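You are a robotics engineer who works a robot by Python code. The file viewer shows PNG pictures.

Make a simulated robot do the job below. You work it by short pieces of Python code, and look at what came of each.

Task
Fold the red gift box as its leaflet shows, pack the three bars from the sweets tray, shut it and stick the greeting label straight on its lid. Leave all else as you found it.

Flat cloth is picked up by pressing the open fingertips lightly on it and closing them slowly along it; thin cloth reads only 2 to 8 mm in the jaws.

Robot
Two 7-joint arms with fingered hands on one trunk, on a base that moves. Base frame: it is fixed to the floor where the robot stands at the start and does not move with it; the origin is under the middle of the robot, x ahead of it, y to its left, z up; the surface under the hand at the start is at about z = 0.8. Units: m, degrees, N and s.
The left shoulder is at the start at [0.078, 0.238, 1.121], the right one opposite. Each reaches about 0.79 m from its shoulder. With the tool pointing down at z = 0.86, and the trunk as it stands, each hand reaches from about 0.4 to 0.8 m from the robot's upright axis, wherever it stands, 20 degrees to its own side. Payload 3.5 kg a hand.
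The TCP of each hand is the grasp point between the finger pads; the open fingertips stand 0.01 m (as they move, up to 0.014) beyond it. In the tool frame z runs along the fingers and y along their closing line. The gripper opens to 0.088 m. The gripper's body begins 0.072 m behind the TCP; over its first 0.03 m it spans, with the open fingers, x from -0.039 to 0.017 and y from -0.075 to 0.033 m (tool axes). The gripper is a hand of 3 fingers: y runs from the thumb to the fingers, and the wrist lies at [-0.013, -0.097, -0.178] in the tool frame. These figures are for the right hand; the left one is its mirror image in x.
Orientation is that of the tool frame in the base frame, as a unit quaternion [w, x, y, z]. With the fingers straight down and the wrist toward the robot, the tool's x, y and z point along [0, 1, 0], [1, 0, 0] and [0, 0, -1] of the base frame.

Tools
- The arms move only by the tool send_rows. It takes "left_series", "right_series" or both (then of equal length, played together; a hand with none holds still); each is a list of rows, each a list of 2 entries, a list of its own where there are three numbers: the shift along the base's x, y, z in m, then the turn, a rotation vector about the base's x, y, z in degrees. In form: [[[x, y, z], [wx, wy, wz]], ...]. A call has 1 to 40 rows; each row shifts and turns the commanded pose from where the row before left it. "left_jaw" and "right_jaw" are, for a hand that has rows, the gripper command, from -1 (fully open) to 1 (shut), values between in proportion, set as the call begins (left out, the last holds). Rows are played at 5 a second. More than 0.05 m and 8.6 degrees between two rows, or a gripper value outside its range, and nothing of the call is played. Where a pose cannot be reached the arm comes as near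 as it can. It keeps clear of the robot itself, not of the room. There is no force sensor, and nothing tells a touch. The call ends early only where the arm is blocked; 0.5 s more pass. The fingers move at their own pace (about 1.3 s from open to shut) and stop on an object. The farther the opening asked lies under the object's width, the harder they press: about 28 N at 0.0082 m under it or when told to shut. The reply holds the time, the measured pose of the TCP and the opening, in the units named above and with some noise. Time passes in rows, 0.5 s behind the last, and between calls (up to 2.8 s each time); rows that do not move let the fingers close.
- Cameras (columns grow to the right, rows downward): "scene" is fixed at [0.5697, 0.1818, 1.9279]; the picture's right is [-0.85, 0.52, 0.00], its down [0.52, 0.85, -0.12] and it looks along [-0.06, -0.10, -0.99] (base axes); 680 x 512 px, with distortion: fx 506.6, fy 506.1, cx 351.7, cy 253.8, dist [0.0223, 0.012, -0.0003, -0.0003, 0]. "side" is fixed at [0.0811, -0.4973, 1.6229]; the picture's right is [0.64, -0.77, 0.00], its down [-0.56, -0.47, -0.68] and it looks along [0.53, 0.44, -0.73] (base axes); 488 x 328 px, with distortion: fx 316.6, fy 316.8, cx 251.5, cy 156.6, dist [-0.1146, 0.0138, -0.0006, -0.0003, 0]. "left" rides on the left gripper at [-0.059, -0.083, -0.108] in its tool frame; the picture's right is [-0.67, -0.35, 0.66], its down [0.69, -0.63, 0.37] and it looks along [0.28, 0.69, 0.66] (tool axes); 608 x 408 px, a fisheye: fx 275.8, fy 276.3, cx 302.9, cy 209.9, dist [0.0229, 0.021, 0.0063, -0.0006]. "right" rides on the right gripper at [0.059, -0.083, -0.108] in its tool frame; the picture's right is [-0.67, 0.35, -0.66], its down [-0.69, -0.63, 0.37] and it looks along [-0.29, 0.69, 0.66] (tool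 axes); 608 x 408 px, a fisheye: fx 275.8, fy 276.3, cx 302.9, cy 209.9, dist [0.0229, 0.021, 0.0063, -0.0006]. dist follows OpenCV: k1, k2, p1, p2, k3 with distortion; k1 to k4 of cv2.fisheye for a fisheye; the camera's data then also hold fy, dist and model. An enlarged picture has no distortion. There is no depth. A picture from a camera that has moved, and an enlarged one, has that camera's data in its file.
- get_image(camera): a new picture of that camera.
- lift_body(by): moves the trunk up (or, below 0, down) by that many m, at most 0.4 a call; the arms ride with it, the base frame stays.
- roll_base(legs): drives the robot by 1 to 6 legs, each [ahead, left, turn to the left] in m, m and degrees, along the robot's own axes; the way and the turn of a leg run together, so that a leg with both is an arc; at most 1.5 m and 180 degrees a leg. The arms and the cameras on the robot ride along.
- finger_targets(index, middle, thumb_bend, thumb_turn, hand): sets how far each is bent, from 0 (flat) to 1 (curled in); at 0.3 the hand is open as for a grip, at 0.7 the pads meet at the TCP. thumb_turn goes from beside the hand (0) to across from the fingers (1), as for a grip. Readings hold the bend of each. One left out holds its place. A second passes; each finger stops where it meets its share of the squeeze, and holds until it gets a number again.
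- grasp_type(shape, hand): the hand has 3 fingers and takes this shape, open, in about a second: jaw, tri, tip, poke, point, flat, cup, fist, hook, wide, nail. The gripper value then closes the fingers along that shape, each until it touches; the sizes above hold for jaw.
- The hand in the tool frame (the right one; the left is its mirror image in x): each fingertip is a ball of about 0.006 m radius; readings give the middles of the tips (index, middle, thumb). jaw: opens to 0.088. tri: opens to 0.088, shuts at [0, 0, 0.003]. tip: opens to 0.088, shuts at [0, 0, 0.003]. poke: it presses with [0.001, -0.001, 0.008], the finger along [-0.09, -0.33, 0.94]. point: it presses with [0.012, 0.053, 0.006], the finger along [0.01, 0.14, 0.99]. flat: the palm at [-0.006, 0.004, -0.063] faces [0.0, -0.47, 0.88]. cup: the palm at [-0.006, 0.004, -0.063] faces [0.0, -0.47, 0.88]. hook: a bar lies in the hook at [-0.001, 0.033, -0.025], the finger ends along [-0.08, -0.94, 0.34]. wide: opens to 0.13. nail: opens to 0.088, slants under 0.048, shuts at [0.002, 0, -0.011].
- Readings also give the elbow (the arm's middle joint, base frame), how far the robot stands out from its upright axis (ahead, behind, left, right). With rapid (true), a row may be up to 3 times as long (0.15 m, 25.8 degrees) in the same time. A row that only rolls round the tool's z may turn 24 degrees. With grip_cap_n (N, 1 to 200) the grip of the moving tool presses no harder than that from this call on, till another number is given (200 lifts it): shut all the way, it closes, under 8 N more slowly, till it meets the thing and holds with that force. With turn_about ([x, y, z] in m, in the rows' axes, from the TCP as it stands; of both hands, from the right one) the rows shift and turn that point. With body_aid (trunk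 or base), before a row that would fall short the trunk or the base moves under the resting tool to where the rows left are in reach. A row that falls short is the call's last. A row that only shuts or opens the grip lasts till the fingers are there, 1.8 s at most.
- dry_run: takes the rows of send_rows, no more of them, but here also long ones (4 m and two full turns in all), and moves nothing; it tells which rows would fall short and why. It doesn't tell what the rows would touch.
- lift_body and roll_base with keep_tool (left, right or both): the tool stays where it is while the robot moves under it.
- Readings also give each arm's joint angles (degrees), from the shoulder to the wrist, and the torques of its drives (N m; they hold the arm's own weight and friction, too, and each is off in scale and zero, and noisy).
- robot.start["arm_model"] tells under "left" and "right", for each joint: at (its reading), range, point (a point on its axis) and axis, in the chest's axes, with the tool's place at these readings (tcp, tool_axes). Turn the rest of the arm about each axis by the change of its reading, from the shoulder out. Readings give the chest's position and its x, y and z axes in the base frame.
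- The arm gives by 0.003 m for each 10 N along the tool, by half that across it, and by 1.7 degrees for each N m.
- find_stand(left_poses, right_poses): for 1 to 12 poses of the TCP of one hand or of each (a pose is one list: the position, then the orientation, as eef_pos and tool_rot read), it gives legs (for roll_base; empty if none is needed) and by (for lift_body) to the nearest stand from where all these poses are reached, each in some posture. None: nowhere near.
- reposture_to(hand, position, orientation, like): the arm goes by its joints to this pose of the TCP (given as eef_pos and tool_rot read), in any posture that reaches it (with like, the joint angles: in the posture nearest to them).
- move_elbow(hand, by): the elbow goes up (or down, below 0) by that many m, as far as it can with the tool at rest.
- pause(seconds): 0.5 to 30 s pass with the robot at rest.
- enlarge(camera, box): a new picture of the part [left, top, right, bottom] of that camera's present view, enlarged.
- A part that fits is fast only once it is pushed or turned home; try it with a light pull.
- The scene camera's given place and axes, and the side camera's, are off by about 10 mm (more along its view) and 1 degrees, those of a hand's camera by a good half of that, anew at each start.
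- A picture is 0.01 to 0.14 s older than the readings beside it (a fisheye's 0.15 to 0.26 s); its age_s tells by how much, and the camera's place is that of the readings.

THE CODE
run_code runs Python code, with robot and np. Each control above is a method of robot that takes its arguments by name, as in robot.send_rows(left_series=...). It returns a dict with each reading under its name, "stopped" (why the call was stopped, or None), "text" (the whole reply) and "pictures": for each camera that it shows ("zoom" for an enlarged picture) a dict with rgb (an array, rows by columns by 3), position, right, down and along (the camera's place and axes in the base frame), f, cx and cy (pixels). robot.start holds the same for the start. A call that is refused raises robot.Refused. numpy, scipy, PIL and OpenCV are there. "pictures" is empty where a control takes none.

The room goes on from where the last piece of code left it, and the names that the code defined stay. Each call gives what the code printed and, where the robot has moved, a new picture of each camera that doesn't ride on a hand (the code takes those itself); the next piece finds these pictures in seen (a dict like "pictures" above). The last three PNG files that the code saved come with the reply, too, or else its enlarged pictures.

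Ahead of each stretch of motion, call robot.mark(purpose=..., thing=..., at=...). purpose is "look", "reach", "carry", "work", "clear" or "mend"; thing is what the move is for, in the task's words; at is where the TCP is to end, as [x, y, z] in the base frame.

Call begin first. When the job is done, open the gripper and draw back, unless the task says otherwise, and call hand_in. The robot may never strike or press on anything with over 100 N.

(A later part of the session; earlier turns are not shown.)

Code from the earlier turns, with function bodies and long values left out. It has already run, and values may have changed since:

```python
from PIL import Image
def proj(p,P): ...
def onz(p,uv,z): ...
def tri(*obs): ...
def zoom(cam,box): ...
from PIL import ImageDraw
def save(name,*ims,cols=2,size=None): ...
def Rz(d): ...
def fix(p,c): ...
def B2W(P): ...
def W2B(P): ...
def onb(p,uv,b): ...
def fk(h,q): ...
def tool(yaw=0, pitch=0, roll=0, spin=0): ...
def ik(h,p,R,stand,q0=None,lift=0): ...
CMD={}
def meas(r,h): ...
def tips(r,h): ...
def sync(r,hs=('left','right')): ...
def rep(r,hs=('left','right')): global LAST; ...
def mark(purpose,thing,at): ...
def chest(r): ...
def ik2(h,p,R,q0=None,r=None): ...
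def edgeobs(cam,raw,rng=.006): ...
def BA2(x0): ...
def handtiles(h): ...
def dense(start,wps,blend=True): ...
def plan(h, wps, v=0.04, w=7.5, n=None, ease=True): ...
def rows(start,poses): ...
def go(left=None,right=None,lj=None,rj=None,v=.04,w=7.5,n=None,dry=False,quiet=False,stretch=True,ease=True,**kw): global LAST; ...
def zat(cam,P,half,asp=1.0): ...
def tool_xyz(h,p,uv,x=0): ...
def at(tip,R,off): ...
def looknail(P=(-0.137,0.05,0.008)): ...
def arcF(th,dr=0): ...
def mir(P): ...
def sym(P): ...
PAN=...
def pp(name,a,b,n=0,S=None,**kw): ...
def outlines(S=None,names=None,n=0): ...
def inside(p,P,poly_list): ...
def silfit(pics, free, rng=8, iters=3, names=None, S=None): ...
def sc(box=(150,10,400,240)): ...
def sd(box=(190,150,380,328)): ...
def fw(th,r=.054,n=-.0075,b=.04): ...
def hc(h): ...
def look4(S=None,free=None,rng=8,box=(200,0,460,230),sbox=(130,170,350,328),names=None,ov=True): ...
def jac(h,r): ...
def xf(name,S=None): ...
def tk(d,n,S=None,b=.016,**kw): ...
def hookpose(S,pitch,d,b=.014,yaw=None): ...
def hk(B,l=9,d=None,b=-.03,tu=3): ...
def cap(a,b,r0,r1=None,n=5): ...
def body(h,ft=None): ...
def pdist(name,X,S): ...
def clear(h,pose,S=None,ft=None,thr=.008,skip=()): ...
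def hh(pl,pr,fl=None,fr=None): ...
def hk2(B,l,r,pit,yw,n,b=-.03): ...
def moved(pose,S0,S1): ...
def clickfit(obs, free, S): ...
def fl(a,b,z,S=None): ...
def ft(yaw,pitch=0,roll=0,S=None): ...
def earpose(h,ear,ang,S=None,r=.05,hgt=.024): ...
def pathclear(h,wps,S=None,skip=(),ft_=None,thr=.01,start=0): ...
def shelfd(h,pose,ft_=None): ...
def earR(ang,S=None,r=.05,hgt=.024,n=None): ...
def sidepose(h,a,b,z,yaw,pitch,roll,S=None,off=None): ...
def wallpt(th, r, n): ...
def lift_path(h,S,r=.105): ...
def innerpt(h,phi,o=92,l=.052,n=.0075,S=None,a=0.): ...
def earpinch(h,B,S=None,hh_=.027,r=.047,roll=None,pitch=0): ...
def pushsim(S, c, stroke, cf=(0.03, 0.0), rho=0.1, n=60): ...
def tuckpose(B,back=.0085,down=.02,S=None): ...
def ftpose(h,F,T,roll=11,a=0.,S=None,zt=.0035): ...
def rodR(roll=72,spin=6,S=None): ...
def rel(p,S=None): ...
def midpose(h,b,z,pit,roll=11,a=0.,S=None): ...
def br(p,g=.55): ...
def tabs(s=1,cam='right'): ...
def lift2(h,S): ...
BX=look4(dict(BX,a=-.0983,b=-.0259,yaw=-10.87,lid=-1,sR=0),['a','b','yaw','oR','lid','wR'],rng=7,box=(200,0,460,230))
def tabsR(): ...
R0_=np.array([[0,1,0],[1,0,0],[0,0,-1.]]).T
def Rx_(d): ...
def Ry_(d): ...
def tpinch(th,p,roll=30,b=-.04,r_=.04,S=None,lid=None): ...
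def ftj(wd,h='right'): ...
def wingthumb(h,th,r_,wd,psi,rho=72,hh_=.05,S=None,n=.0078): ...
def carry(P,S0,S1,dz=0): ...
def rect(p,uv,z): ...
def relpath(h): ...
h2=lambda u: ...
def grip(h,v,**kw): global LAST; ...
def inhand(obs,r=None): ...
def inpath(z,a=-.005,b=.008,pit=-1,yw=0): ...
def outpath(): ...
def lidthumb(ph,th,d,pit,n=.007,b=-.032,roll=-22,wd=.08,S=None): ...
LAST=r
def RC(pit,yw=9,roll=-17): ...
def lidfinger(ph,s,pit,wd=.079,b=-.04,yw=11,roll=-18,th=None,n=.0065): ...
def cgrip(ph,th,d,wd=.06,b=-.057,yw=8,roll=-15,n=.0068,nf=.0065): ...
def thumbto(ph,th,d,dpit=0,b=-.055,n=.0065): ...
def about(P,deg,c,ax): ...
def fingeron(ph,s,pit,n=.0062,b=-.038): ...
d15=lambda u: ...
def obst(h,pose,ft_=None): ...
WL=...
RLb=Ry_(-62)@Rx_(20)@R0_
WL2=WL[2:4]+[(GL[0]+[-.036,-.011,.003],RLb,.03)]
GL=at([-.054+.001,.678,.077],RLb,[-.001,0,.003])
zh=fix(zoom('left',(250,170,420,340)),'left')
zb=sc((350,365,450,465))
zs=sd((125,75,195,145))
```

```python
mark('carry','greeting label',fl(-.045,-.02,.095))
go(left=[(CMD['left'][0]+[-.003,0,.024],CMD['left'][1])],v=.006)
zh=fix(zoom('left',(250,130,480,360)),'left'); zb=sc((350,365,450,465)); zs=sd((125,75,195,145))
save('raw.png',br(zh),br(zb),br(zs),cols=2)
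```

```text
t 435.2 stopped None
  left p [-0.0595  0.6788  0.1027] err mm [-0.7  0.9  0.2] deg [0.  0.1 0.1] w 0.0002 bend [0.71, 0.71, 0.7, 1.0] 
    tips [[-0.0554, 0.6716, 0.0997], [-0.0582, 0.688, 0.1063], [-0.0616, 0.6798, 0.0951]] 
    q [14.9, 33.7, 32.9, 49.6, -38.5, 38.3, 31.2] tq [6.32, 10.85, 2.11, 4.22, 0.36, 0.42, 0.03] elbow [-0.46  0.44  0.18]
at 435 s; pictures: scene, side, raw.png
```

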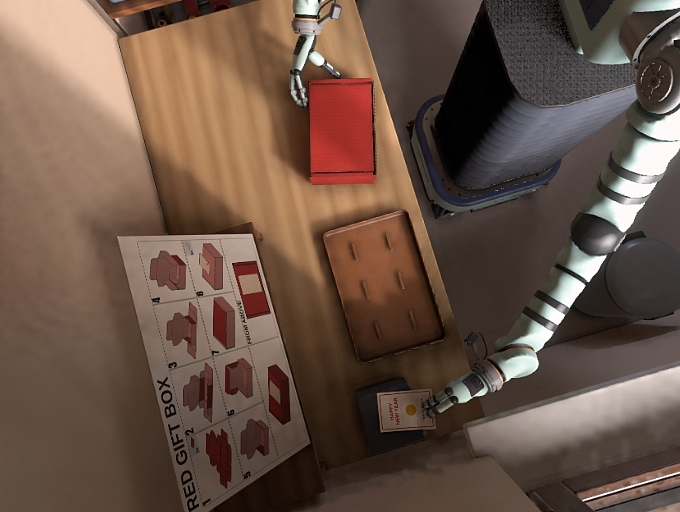

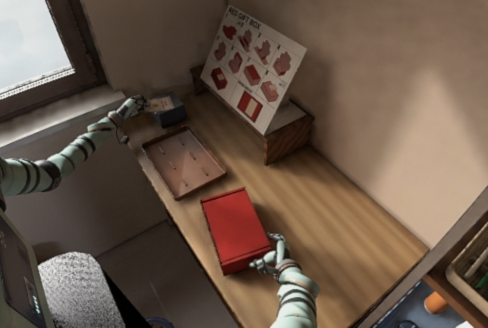

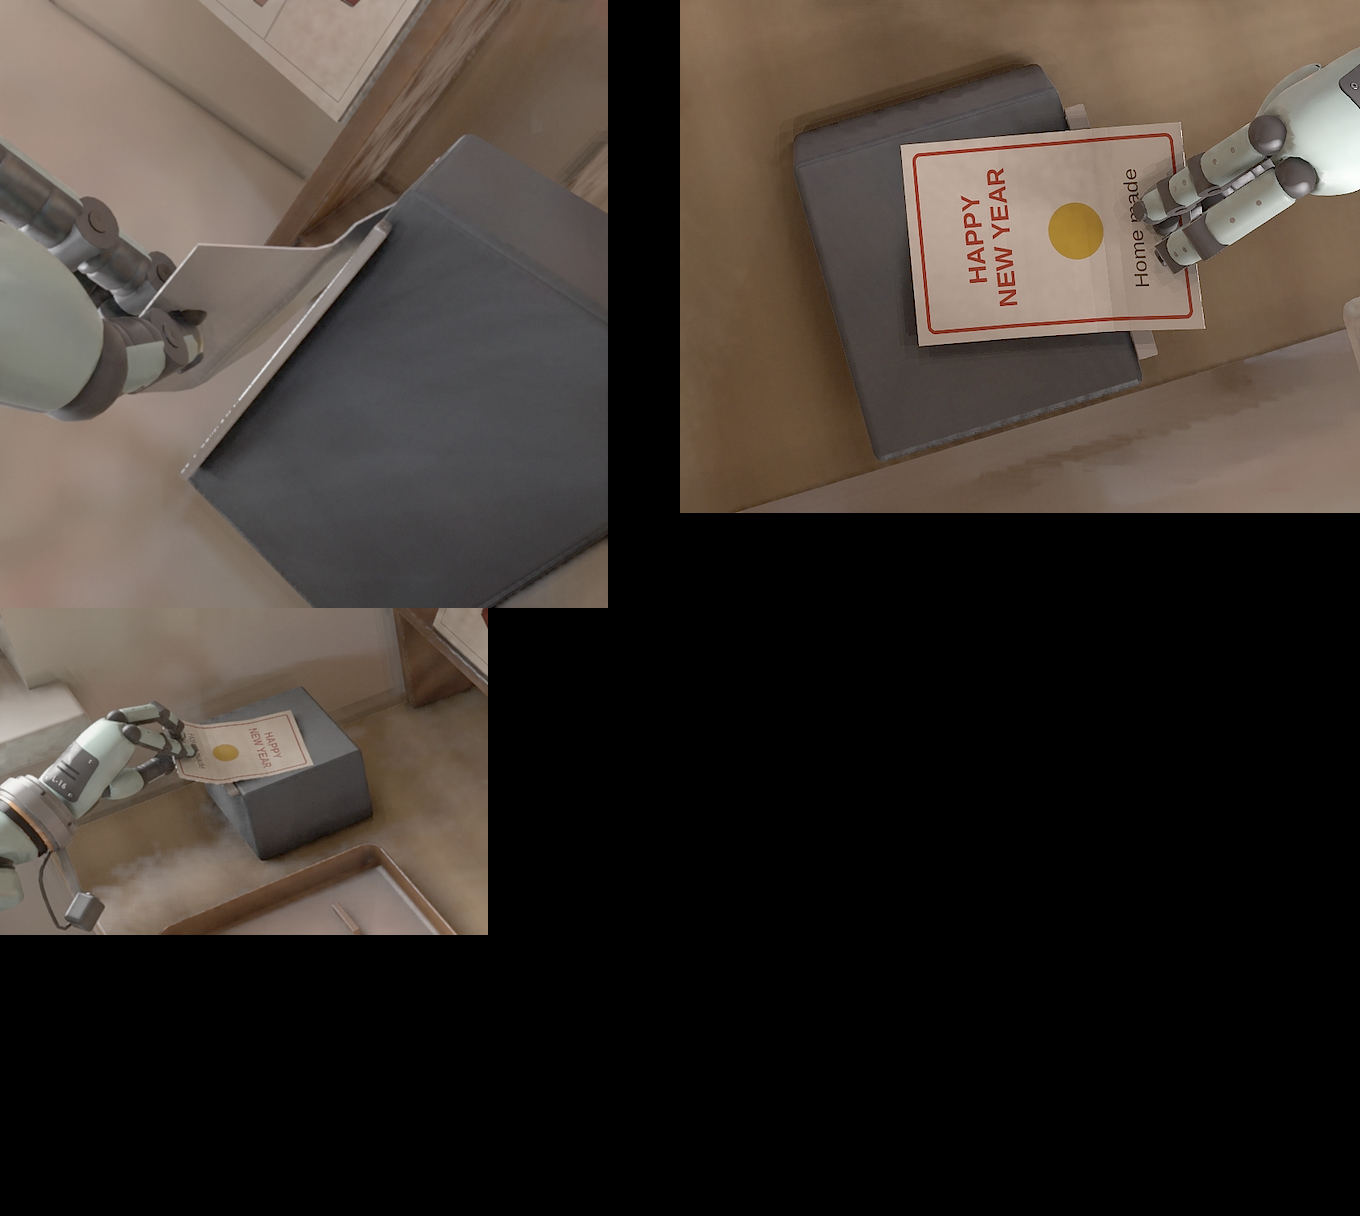

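```python
RL2=Ry_(-70)@Rx_(16)@R0_
WL=[(CMD['left'][0]+[-.008,-.01,.035],CMD['left'][1],.012),(np.array([-.085,.58,.175]),Ry_(-67)@Rx_(18)@R0_,.025),(np.array([-.095,.30,.18]),RL2,.035)]
print([obst('left',w_[:2]) for w_ in WL])
go(left=WL,v=.03)
zh=fix(zoom('left',(250,100,550,400)),'left'); c=CMD['left'][0]+[.04,0,-.02]; zb=zat('scene',c,45); zs=zat('side',c,30); zr=zat('right',c,35)
save('raw.png',br(zh),zb,br(zs),zr,cols=2)
```

```text
[{}, {}, {}]
t 440.9 stopped None
  left p [-0.0962  0.2994  0.1794] err mm [-1.2 -0.6 -0.6] deg [0.1 0.  0.1] w 0.0002 bend [0.7, 0.72, 0.69, 1.0] 
    tips [[-0.0918, 0.2952, 0.179], [-0.0959, 0.3094, 0.1823], [-0.0957, 0.2992, 0.1729]] 
    q [-7.3, 12.2, -10.3, 115.6, 76.5, 29.9, -94.1] tq [2.99, 1.86, 1.71, 5.3, -0.15, -0.02, 0.07] elbow [-0.57  0.32  0.12]
at 441 s; pictures: scene, side, raw.png
```

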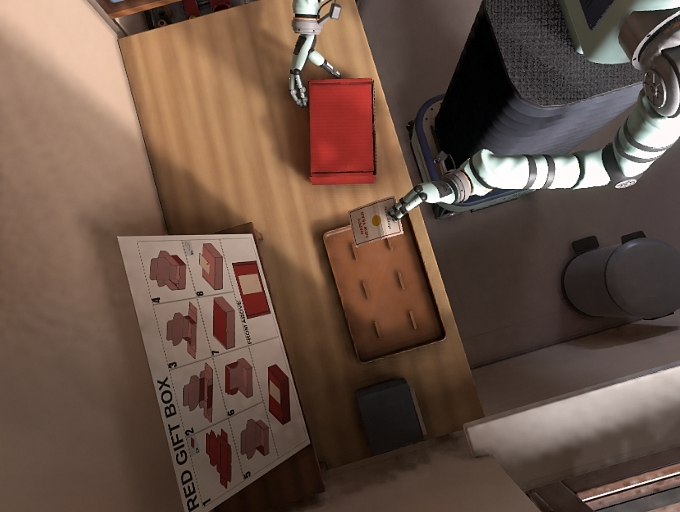

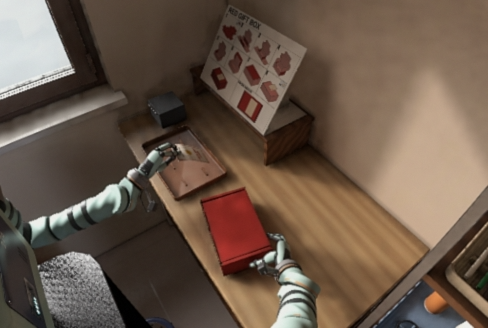

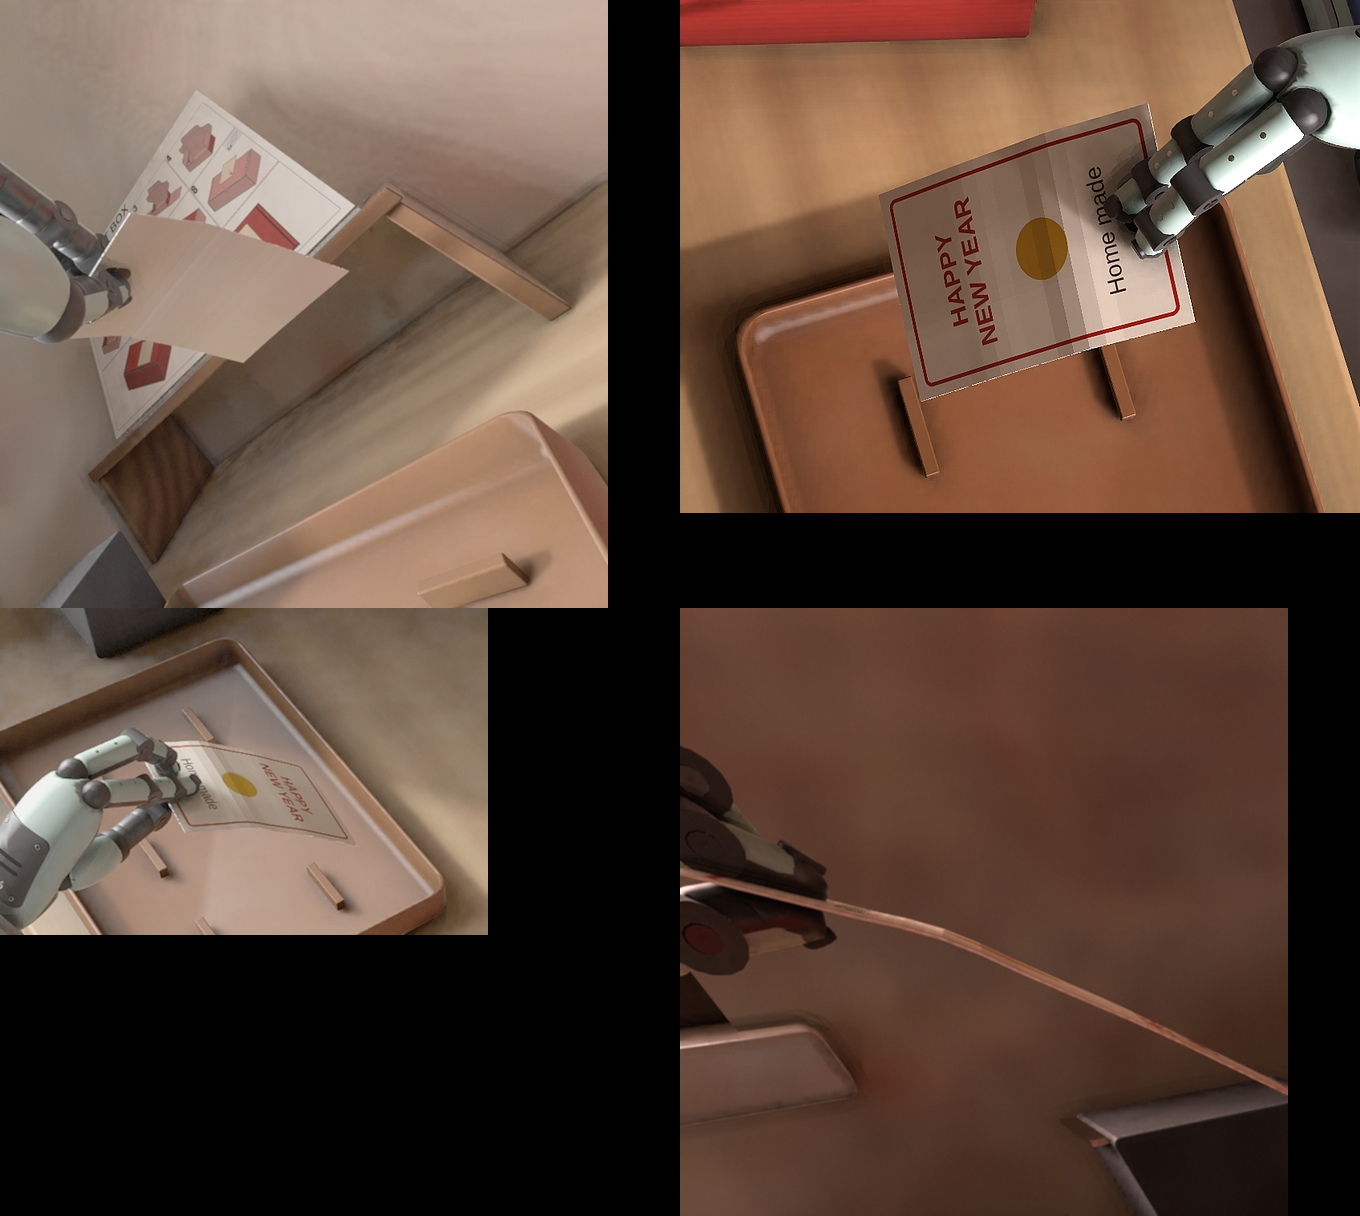

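```python
p_,R_=meas(LAST,'left'); LC=[]
for nm,o in (('NR',[(zh,(131,213)),(zb,(467,104)),(zs,(184,224))]),('FR',[(zh,(348,270)),(zb,(199,194)),(zs,(354,235))]),('FL',[(zh,(243,362)),(zb,(241,401)),(zs,(297,157))]),('NL',[(zh,(70,337)),(zb,(514,321))])):
    X,e=tri(*o); LC.append(W2B(X)); print(nm,W2B(X).round(4),np.round(np.array(e)*1000,1))
LC=np.array(LC); print('edges',[np.linalg.norm(LC[i]-LC[(i+1)%4]).round(4) for i in range(4)])
for u,v in ((1,2),(0,3)):
    d=LC[v]-LC[u]; print('cross edge yaw',(np.degrees(np.arctan2(d[1],d[0]))-90).round(1),'tilt',np.degrees(np.arcsin(d[2]/np.linalg.norm(d))).round(1))
LT=(LC-p_)@R_
ZBX=zat('scene',fl(0,0,.07),62); ZSX=zat('side',fl(0,0,.07),45); ZRX=fix(zoom('right',(20,130,330,400)),'right')
save('raw.png',ZBX,size=2); save('h.png',br(ZSX),size=2)
```

```text
NR [-0.1091  0.2632  0.1804] [0.5 0.5 0.2]
FR [-0.0167  0.2554  0.1192] [0.7 0.3 0.7]
FL [-0.0111  0.3304  0.1186] [1.3 1.3 1.9]
NL [-0.1003  0.3354  0.1767] [3.9 3.9]
edges [np.float64(0.111), np.float64(0.0753), np.float64(0.1066), np.float64(0.0728)]
cross edge yaw -4.3 tilt -0.5
cross edge yaw -6.9 tilt -3.0
at 441 s; pictures: raw.png, h.png
```

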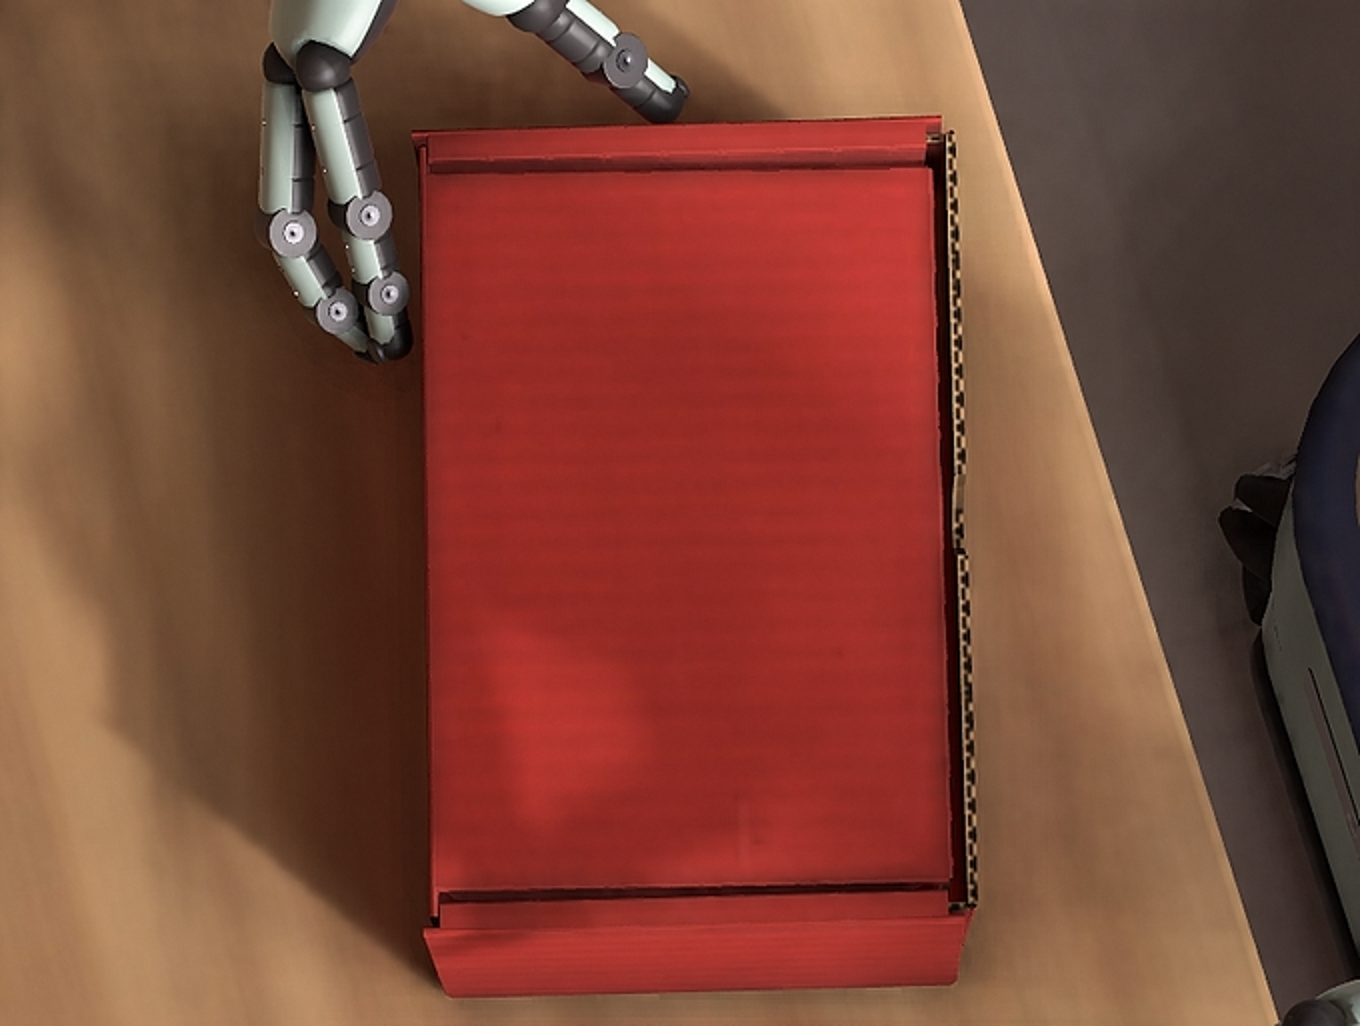

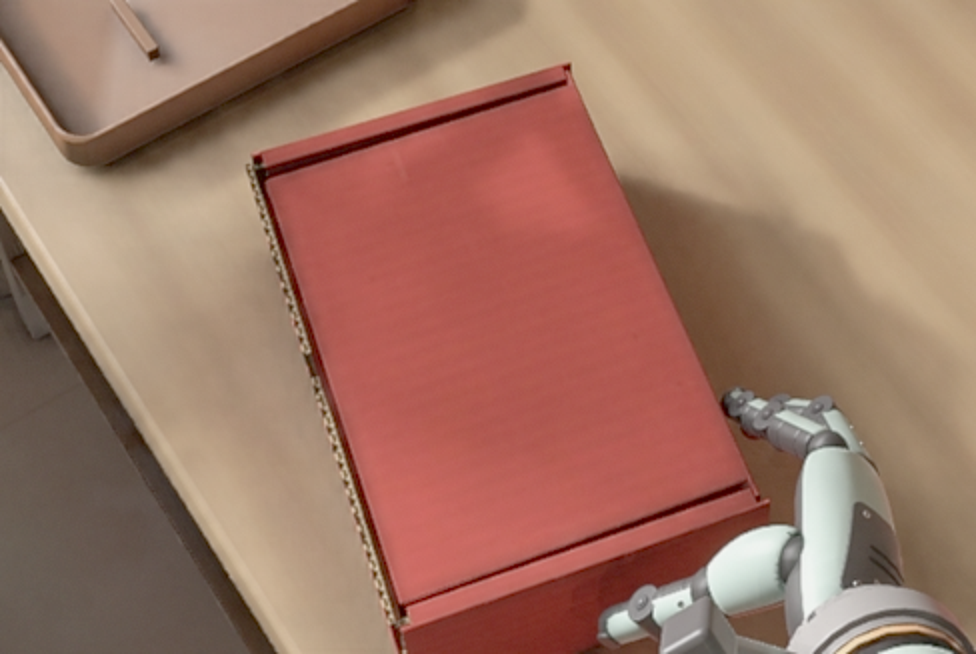

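```python
LD=[]
for nm,u,v in (('BR',(431,175),(745,482)),('FR',(932,168),(401,604)),('FL',(947,878),(267,178)),('BL',(437,888),(567,85))):
    X,e=tri((ZBX,h2(u)),(ZSX,h2(v))); LD.append(W2B(X)); print(nm,W2B(X).round(4),rel(W2B(X)).round(4),np.round(np.array(e)*1000,1))
LD=np.array(LD)
print('scene only',rel(W2B(onz(ZBX,np.array([h2((431,175))]),.871))[0]).round(4),rel(W2B(onz(ZBX,np.array([h2((437,888))]),.871))[0]).round(4),rel(W2B(onz(ZBX,np.array([h2((932,168))]),.867))[0]).round(4),rel(W2B(onz(ZBX,np.array([h2((947,878))]),.867))[0]).round(4))
O=W2B(onz(ZBX,np.array([h2(u) for u in ((412,131),(941,117),(963,917),(424,930))]),.8+.0715)); print('outer',[rel(x).round(4) for x in O])
def labelpose(far,slope,yawb=None):
    # rigid move of the hand so that the label's far edge is level, square to the box, with its middle at `far`; chord slope in degrees
    p,R=meas(LAST,'left'); C=LT@R.T+p; e=C[2]-C[1]; e/=np.linalg.norm(e); m=(C[1]+C[2])/2; c=m-p; c-=e*(c@e); c/=np.linalg.norm(c)
    A=np.c_[c,e,np.cross(c,e)]; Bm=Rz(BX['yaw'] if yawb is None else yawb)@Ry_(slope); Rr=Bm@A.T
    err=p-CMD['left'][0]; return (far-Rr@(m-p)-err,Rr@R@meas(LAST,'left')[1].T@CMD['left'][1]),np.degrees(np.arcsin(-c[2]))
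for sl in (35,25,18):
    P,s0=labelpose(fl(.058,-.0203,.075),sl); print(sl,round(s0,1),rel(P[0]).round(4),ik2('left',*P),clear('left',P,thr=.02),obst('left',P))
    go(left=[(P[0]+[0,.06,.04],P[1]),P],dry=True)
```

```text
BR [-0.0177 -0.0472  0.069 ] [ 0.066  -0.0968  0.069 ] [0.6 0.6]
FR [-0.1463 -0.0123  0.0656] [-0.0672 -0.0964  0.0656] [0.8 0.8]
FL [-0.095   0.1756  0.0675] [-0.0664  0.0984  0.0675] [0.1 0.1]
BL [0.0328 0.1415 0.0707] [0.0659 0.0985 0.0707] [0.5 0.5]
scene only [ 0.0652 -0.0957  0.071 ] [0.0664 0.0985 0.071 ] [-0.068  -0.0956  0.067 ] [-0.0665  0.0983  0.067 ]
outer [array([ 0.07  , -0.1079,  0.0715]), array([-0.0706, -0.1076,  0.0715]), array([-0.0702,  0.11  ,  0.0715]), array([0.0699, 0.1097, 0.0715])]
35 36.2 [-0.0248 -0.0197  0.1343] (array([  5.,  -3., -36.,  90.,  49.,  49., -91.]), 0.0, array([-0.51,  0.23,  0.11]), array([-0.29,  0.05,  0.1 ]))  {}
8 rows: every row is in reach
25 36.2 [-0.0337 -0.0197  0.1188] (array([  9.,   0., -40.,  79.,  34.,  67., -80.]), 0.0, array([-0.49,  0.24,  0.12]), array([-0.28,  0.05,  0.05])) thumb-F:11 thumb-lid:13 thumb-tuck:13 {}
8 rows: every row is in reach
18 36.2 [-0.0383 -0.0197  0.1072] (array([ 13.,  -0., -42.,  69.,  24.,  81., -75.]), 0.0, array([-0.47,  0.23,  0.12]), array([-0.28,  0.05,  0.02])) cam-table:19 thumb-F:-3 thumb-lid:-1 thumb-tuck:-1 {'cam-table': 19}
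8 rows: every row is in reach
at 441 s; pictures: scene, side
```

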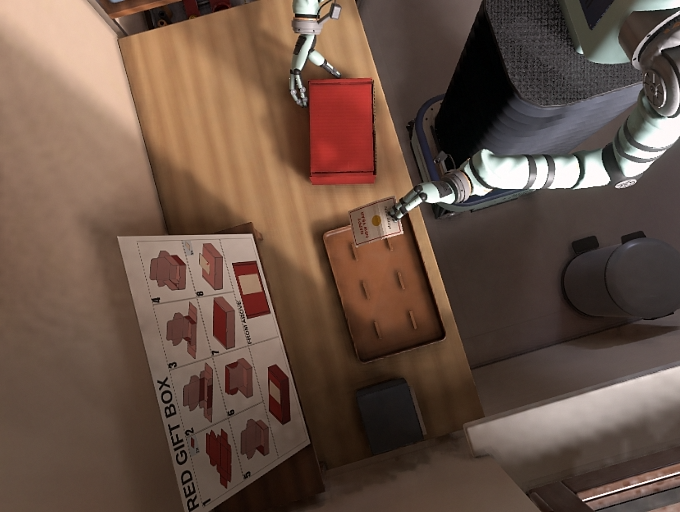

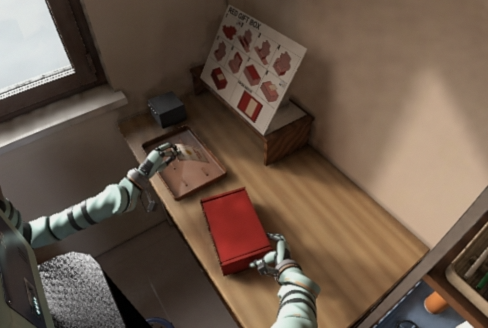

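```python
BX.update(b=BX['b']+.001*np.cos(np.radians(15)),a=BX['a']+.001*np.sin(np.radians(15)))
PH,_=labelpose(fl(.0568,-.0203,.081),36)
RPR=ft(90,0,-6)
Rh=(fl(.06,-.085,.125),RPR)
WR=[(CMD['right'][0]+Rz(BX['yaw'])@[.006,-.012,.03],CMD['right'][1],.02),(fl(.055,-.125,.115),ft(55,0,20)),Rh]
pathclear('right',WR,ft_=ftj(.06),thr=.012,start=2)
WL=[(PH[0]+[-.002,.07,.028],PH[1]),PH+(.025,)]
print(hh(PH,Rh,fr=ftj(.04)),hh(PH,(fl(.04,-.02,.08),RPR),fr=ftj(.04)),ik2('right',fl(.04,-.02,.08),RPR))
ok=go(left=WL,right=WR,dry=True,v=.03)
if ok:
    mark('carry','greeting label',PH[0])
    go(left=WL,right=WR,rj=.09,v=.03)
    c=fl(0,-.02,.09); zh=fix(zoom('left',(250,100,550,400)),'left'); zb=zat('scene',c,50); zs=zat('side',c,36); zr=fix(zoom('right',(150,60,500,408)),'right')
    save('raw.png',br(zh),zb,br(zs),zr,cols=2)
```

```text
right 23 steps: thumb-oR:9@2 thumb-sR:9@2 f0-B:-0@2 f0-lid:-0@2 f1-B:-0@2 f1-lid:0@2 f1-wR:9@3
(np.float64(0.055), 'f0-f0') (np.float64(0.031), 'f0-palm') (array([ 103.,   18., -135.,   67.,   14.,   19.,   84.]), 0.0, array([-0.22, -0.18,  0.46]), array([-0.05, -0.06,  0.26]))
13 rows: every row is in reach
t 444.0 stopped None
  left p [-0.0854  0.0519  0.1423] err mm [-0.1  0.   0.6] deg [-0.   0.   0.4] w 0.0002 bend [0.7, 0.72, 0.69, 1.0] 
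    tips [[-0.0808, 0.0494, 0.1443], [-0.0847, 0.0609, 0.145], [-0.0858, 0.0526, 0.1368]] 
    q [13.1, 6.6, -47.0, 93.4, 63.8, 63.9, -105.0] tq [6.02, -3.07, 1.55, 5.05, -0.32, -0.13, 0.06] elbow [-0.47  0.27  0.12]
  right p [-0.0189 -0.0333  0.1252] err mm [ 1.3 -0.   0.2] deg [ 0.1  0.3 -0.4] w 0.0398 bend [0.51, 0.52, 0.53, 1.0] 
    tips [[-0.0165, -0.0069, 0.1215], [-0.0034, -0.0105, 0.1232], [-0.0256, -0.0591, 0.1219]] 
    q [108.0, 31.9, -134.2, 77.9, 8.8, 20.7, 82.6] tq [12.54, 2.35, 3.98, -1.91, -0.07, 0.08, -0.16] elbow [-0.23 -0.25  0.5 ]
at 444 s; pictures: scene, side, raw.png
```

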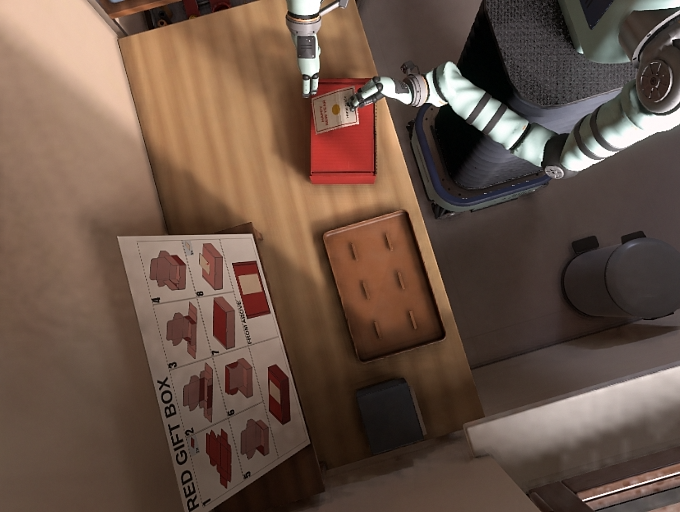

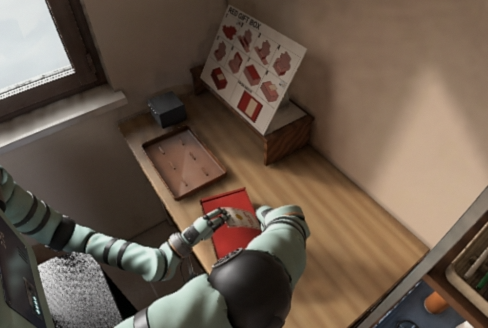

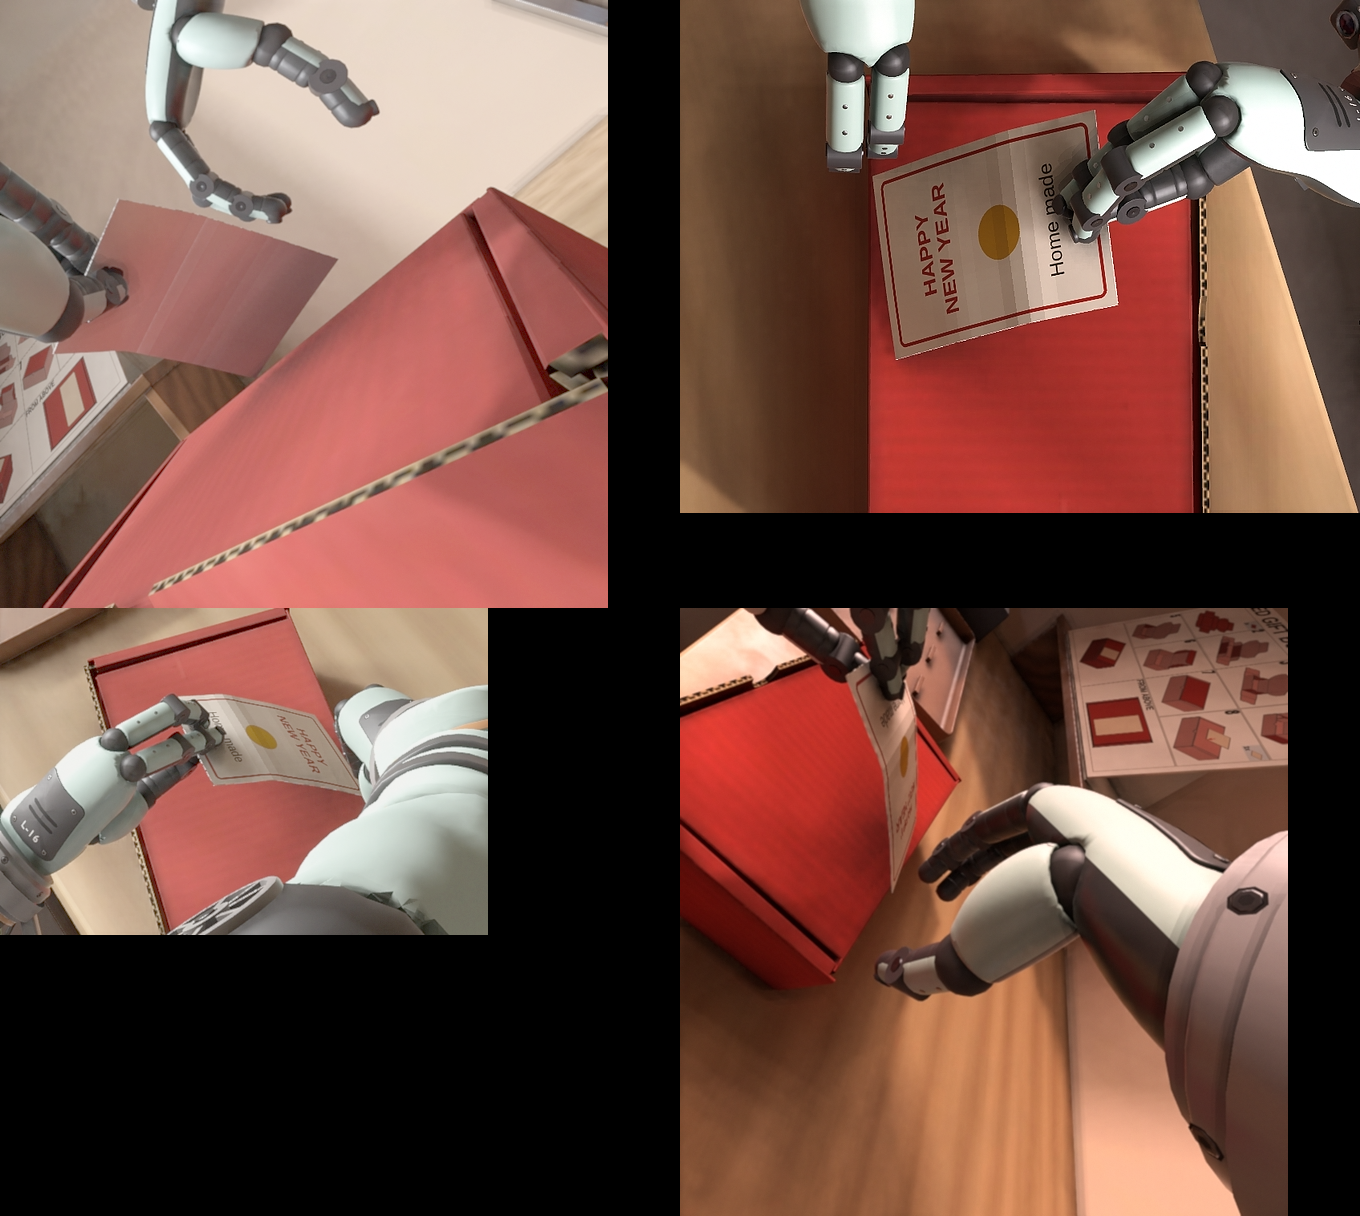

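```python
c=fl(0,-0.01,0.08)
zb=zat('scene',c,45); zs=zat('side',c,42); zh=zat('left',fl(0.02,-0.02,0.085),150); zr=zat('right',fl(0.02,-0.02,0.085),150)
def rect(a0,a1,b0,b1,z): return [fl(a0,b0,z),fl(a1,b0,z),fl(a1,b1,z),fl(a0,b1,z),fl(a0,b0,z)]
print([ (k,PAN[k]) for k in PAN if k in('lid','floor')])
save('a.png',Image.fromarray(zb['rgb']).resize((1360,1024),Image.BICUBIC))
save('b.png',Image.fromarray(br(zs,.8)).resize((976*1,656*1),Image.BICUBIC))
save('c.png',zh,zr,size=1.6)
print(zb['rgb'].shape,zs['rgb'].shape,zh['rgb'].shape,zr['rgb'].shape)
```

```text
[('floor', (None, None, None, [(-0.0688, 0.1056), (-0.0688, 0.1086), (0.0688, 0.1086), (0.0688, -0.1086), (-0.0688, -0.1086), (-0.0688, -0.1056)])), ('lid', ('B', (0.1368, 0), (0, -1), [(0.1368, 0.0976), (0.2718, 0.0976), (0.2718, -0.0976), (0.1368, -0.0976)]))]
(513, 680, 3) (327, 488, 3) (608, 608, 3) (608, 608, 3)
at 444 s; pictures: a.png, b.png, c.png
```

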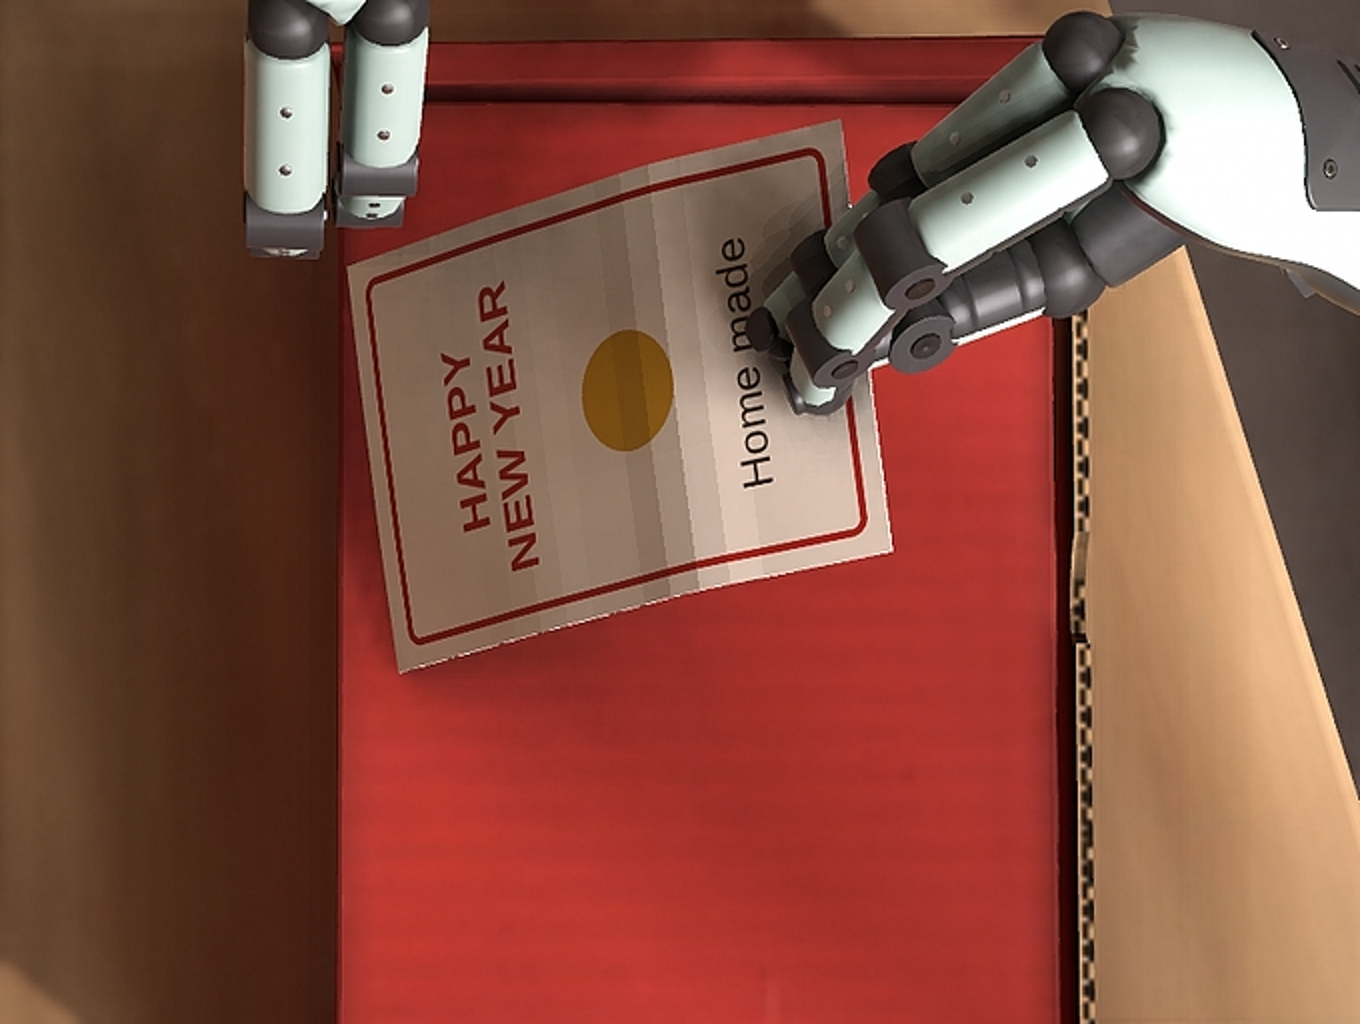

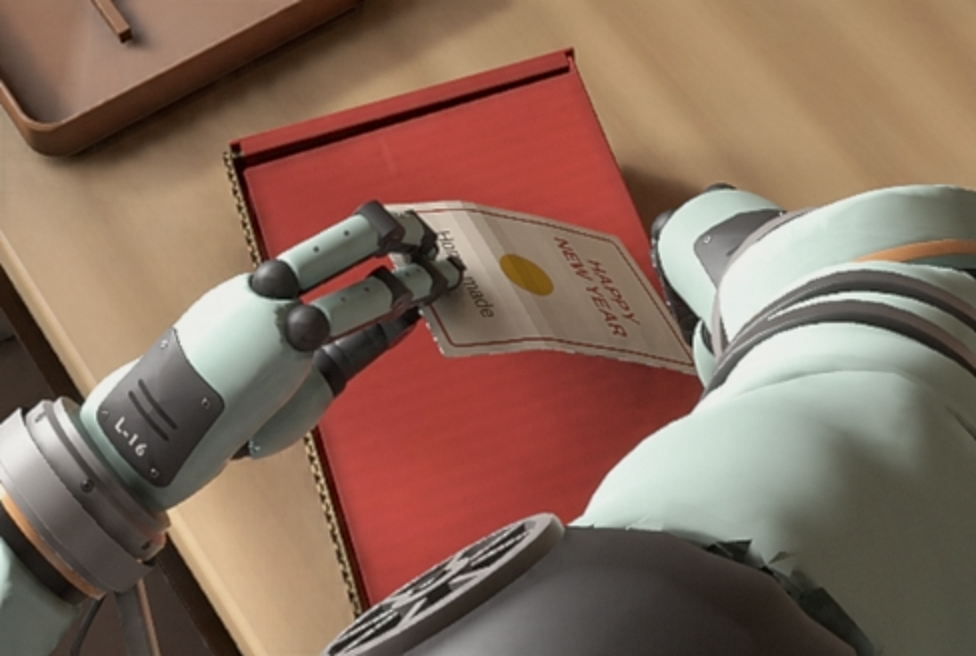

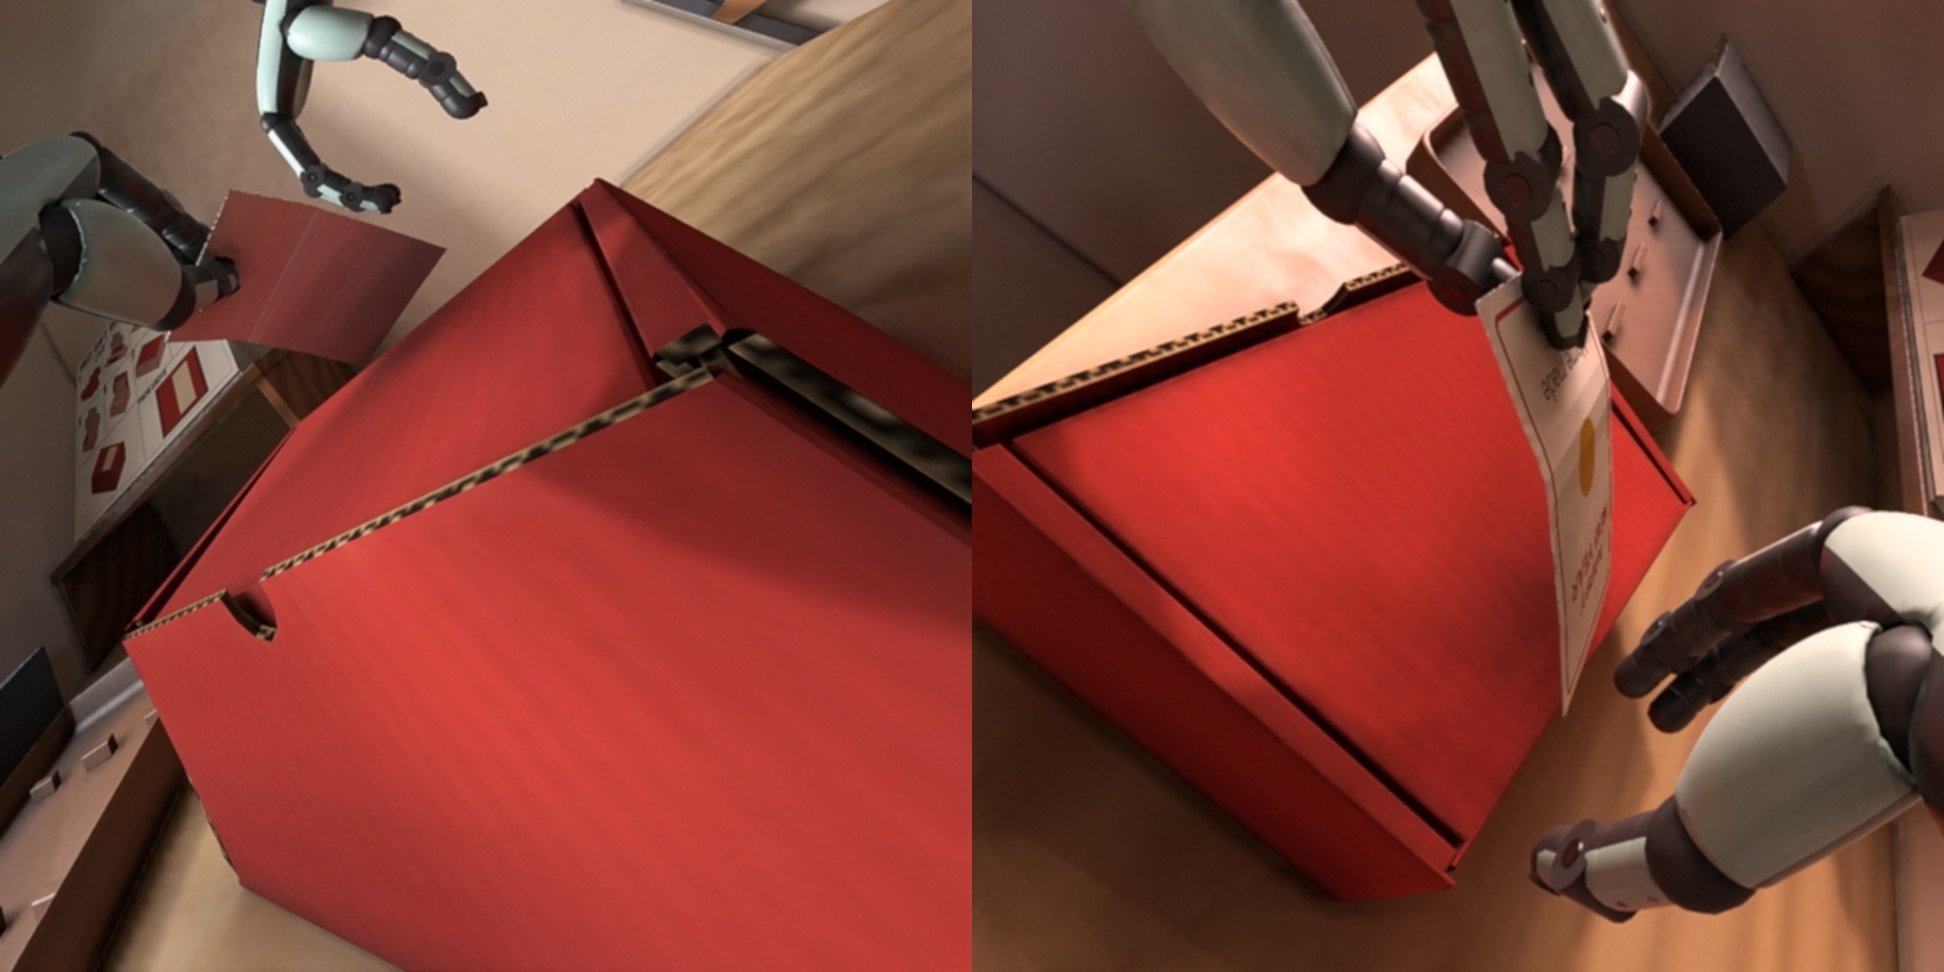

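```python
def px(x,y,s): return ((x+.5)/s-.5,(y+.5)/s-.5)
obs={'NR':[(zb,px(840,120,2)),(zs,px(441,354,2)),(zh,px(229,190,1.6)),(zr,px(1476-972,299,1.6))],
'FR':[(zb,px(347,267,2)),(zh,px(446,249,1.6)),(zr,px(1565-972,716,1.6))],
'FL':[(zb,px(400,672,2)),(zs,px(620,238,2)),(zh,px(362,366,1.6))],
'NL':[(zb,px(893,550,2)),(zh,px(165,340,1.6))]}
LC=[]
for k,o in obs.items():
    X,e=tri(*o); LC.append(W2B(X)); print(k,rel(W2B(X)).round(4),np.round(e,4))
LC=np.array(LC)
print('far width',np.linalg.norm(LC[2]-LC[1]),'near width',np.linalg.norm(LC[3]-LC[0]))
for nm,i,j in(('far',1,2),('near',0,3)):
    e=rel(LC[j])-rel(LC[i]); print(nm,'yaw',np.degrees(np.arctan2(-e[0],e[1])),'tilt',np.degrees(np.arcsin(e[2]/np.linalg.norm(e))))
zt=B2W([0,0,0])[2]
for nm,uv,z in(('back',[(338,240),(338,1020)],.0705),('front',[(1052,320),(1057,1020)],.067),('right',[(430,102),(950,102)],.069)):
    P=onz(zb,np.array([px(*u,2) for u in uv]),zt+z); P=[rel(W2B(p)) for p in P]; print(nm,np.round(P,4), np.degrees(np.arctan2(*(P[1]-P[0])[[1,0]])))
print(rel(meas(LAST,'left')[0]),[rel(t).round(4) for t in tips(LAST,'left')])
```

```text
NR [-0.0309 -0.0554  0.1513] [0.0001 0.0005 0.0015 0.0011]
FR [ 0.0614 -0.0585  0.0873] [0.0008 0.0004 0.001 ]
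FL [0.0552 0.015  0.0737] [0.0008 0.0012 0.0006]
NL [-0.0374  0.017   0.1371] [0.0016 0.0016]
far width 0.07506151823045486 near width 0.0740935807857257
far yaw 4.798124541442063 tilt -10.465154076380143
near yaw 5.07238116047542 tilt -11.030960205234278
back [[ 0.0652 -0.0717  0.0705]
 [ 0.0674  0.0814  0.0705]] 89.18338045150938
front [[-0.0708 -0.0534  0.067 ]
 [-0.0679  0.084   0.067 ]] 88.77923796728594
right [[ 0.0473 -0.0995  0.069 ]
 [-0.0525 -0.0966  0.069 ]] 178.31796819004808
[-0.0251 -0.0196  0.1423] [array([-0.02  , -0.0209,  0.1443]), array([-0.0267, -0.0108,  0.145 ]), array([-0.0257, -0.019 ,  0.1368])]
at 444 s; pictures: none, as the robot has not moved
```

```python
from scipy.ndimage import map_coordinates, gaussian_filter
zl=zat('scene',fl(0,0,0.07),56)
def rectify(p,z,ar=(-.085,.085),brg=(-.125,.125),res=4000,S=None):
    S=S or BX
    A=np.arange(ar[1],ar[0],-1/res); Bq=np.arange(brg[1],brg[0],-1/res)
    aa,bb=np.meshgrid(A,Bq,indexing='ij'); zz=z(aa) if callable(z) else np.full_like(aa,z)
    P=np.stack([aa,bb,zz],-1).reshape(-1,3)@Rz(S['yaw']).T+[S['a'],S['b'],0]
    uv=proj(p,B2W(P)); im=np.stack([map_coordinates(p['rgb'][...,k].astype(float),[uv[:,1],uv[:,0]],order=1) for k in range(3)],-1)
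    return im.reshape(len(A),len(Bq),3).astype(np.uint8),A,Bq
zlid=lambda a:0.0688+a*0.0255
im,A_,B_=rectify(zl,zlid)
I=Image.fromarray(im); d=ImageDraw.Draw(I)
def rp(a,b): return ((.125-b)*4000,(.085-a)*4000)
d.line([rp(.069,.0976),rp(.069,-.0976),rp(-.067,-.0976),rp(-.067,.0976),rp(.069,.0976)],fill=(0,255,0))
I=I.resize((1500,1020),Image.BICUBIC); I.save('a.png')
```

```text
at 444 s; pictures: a.png
```

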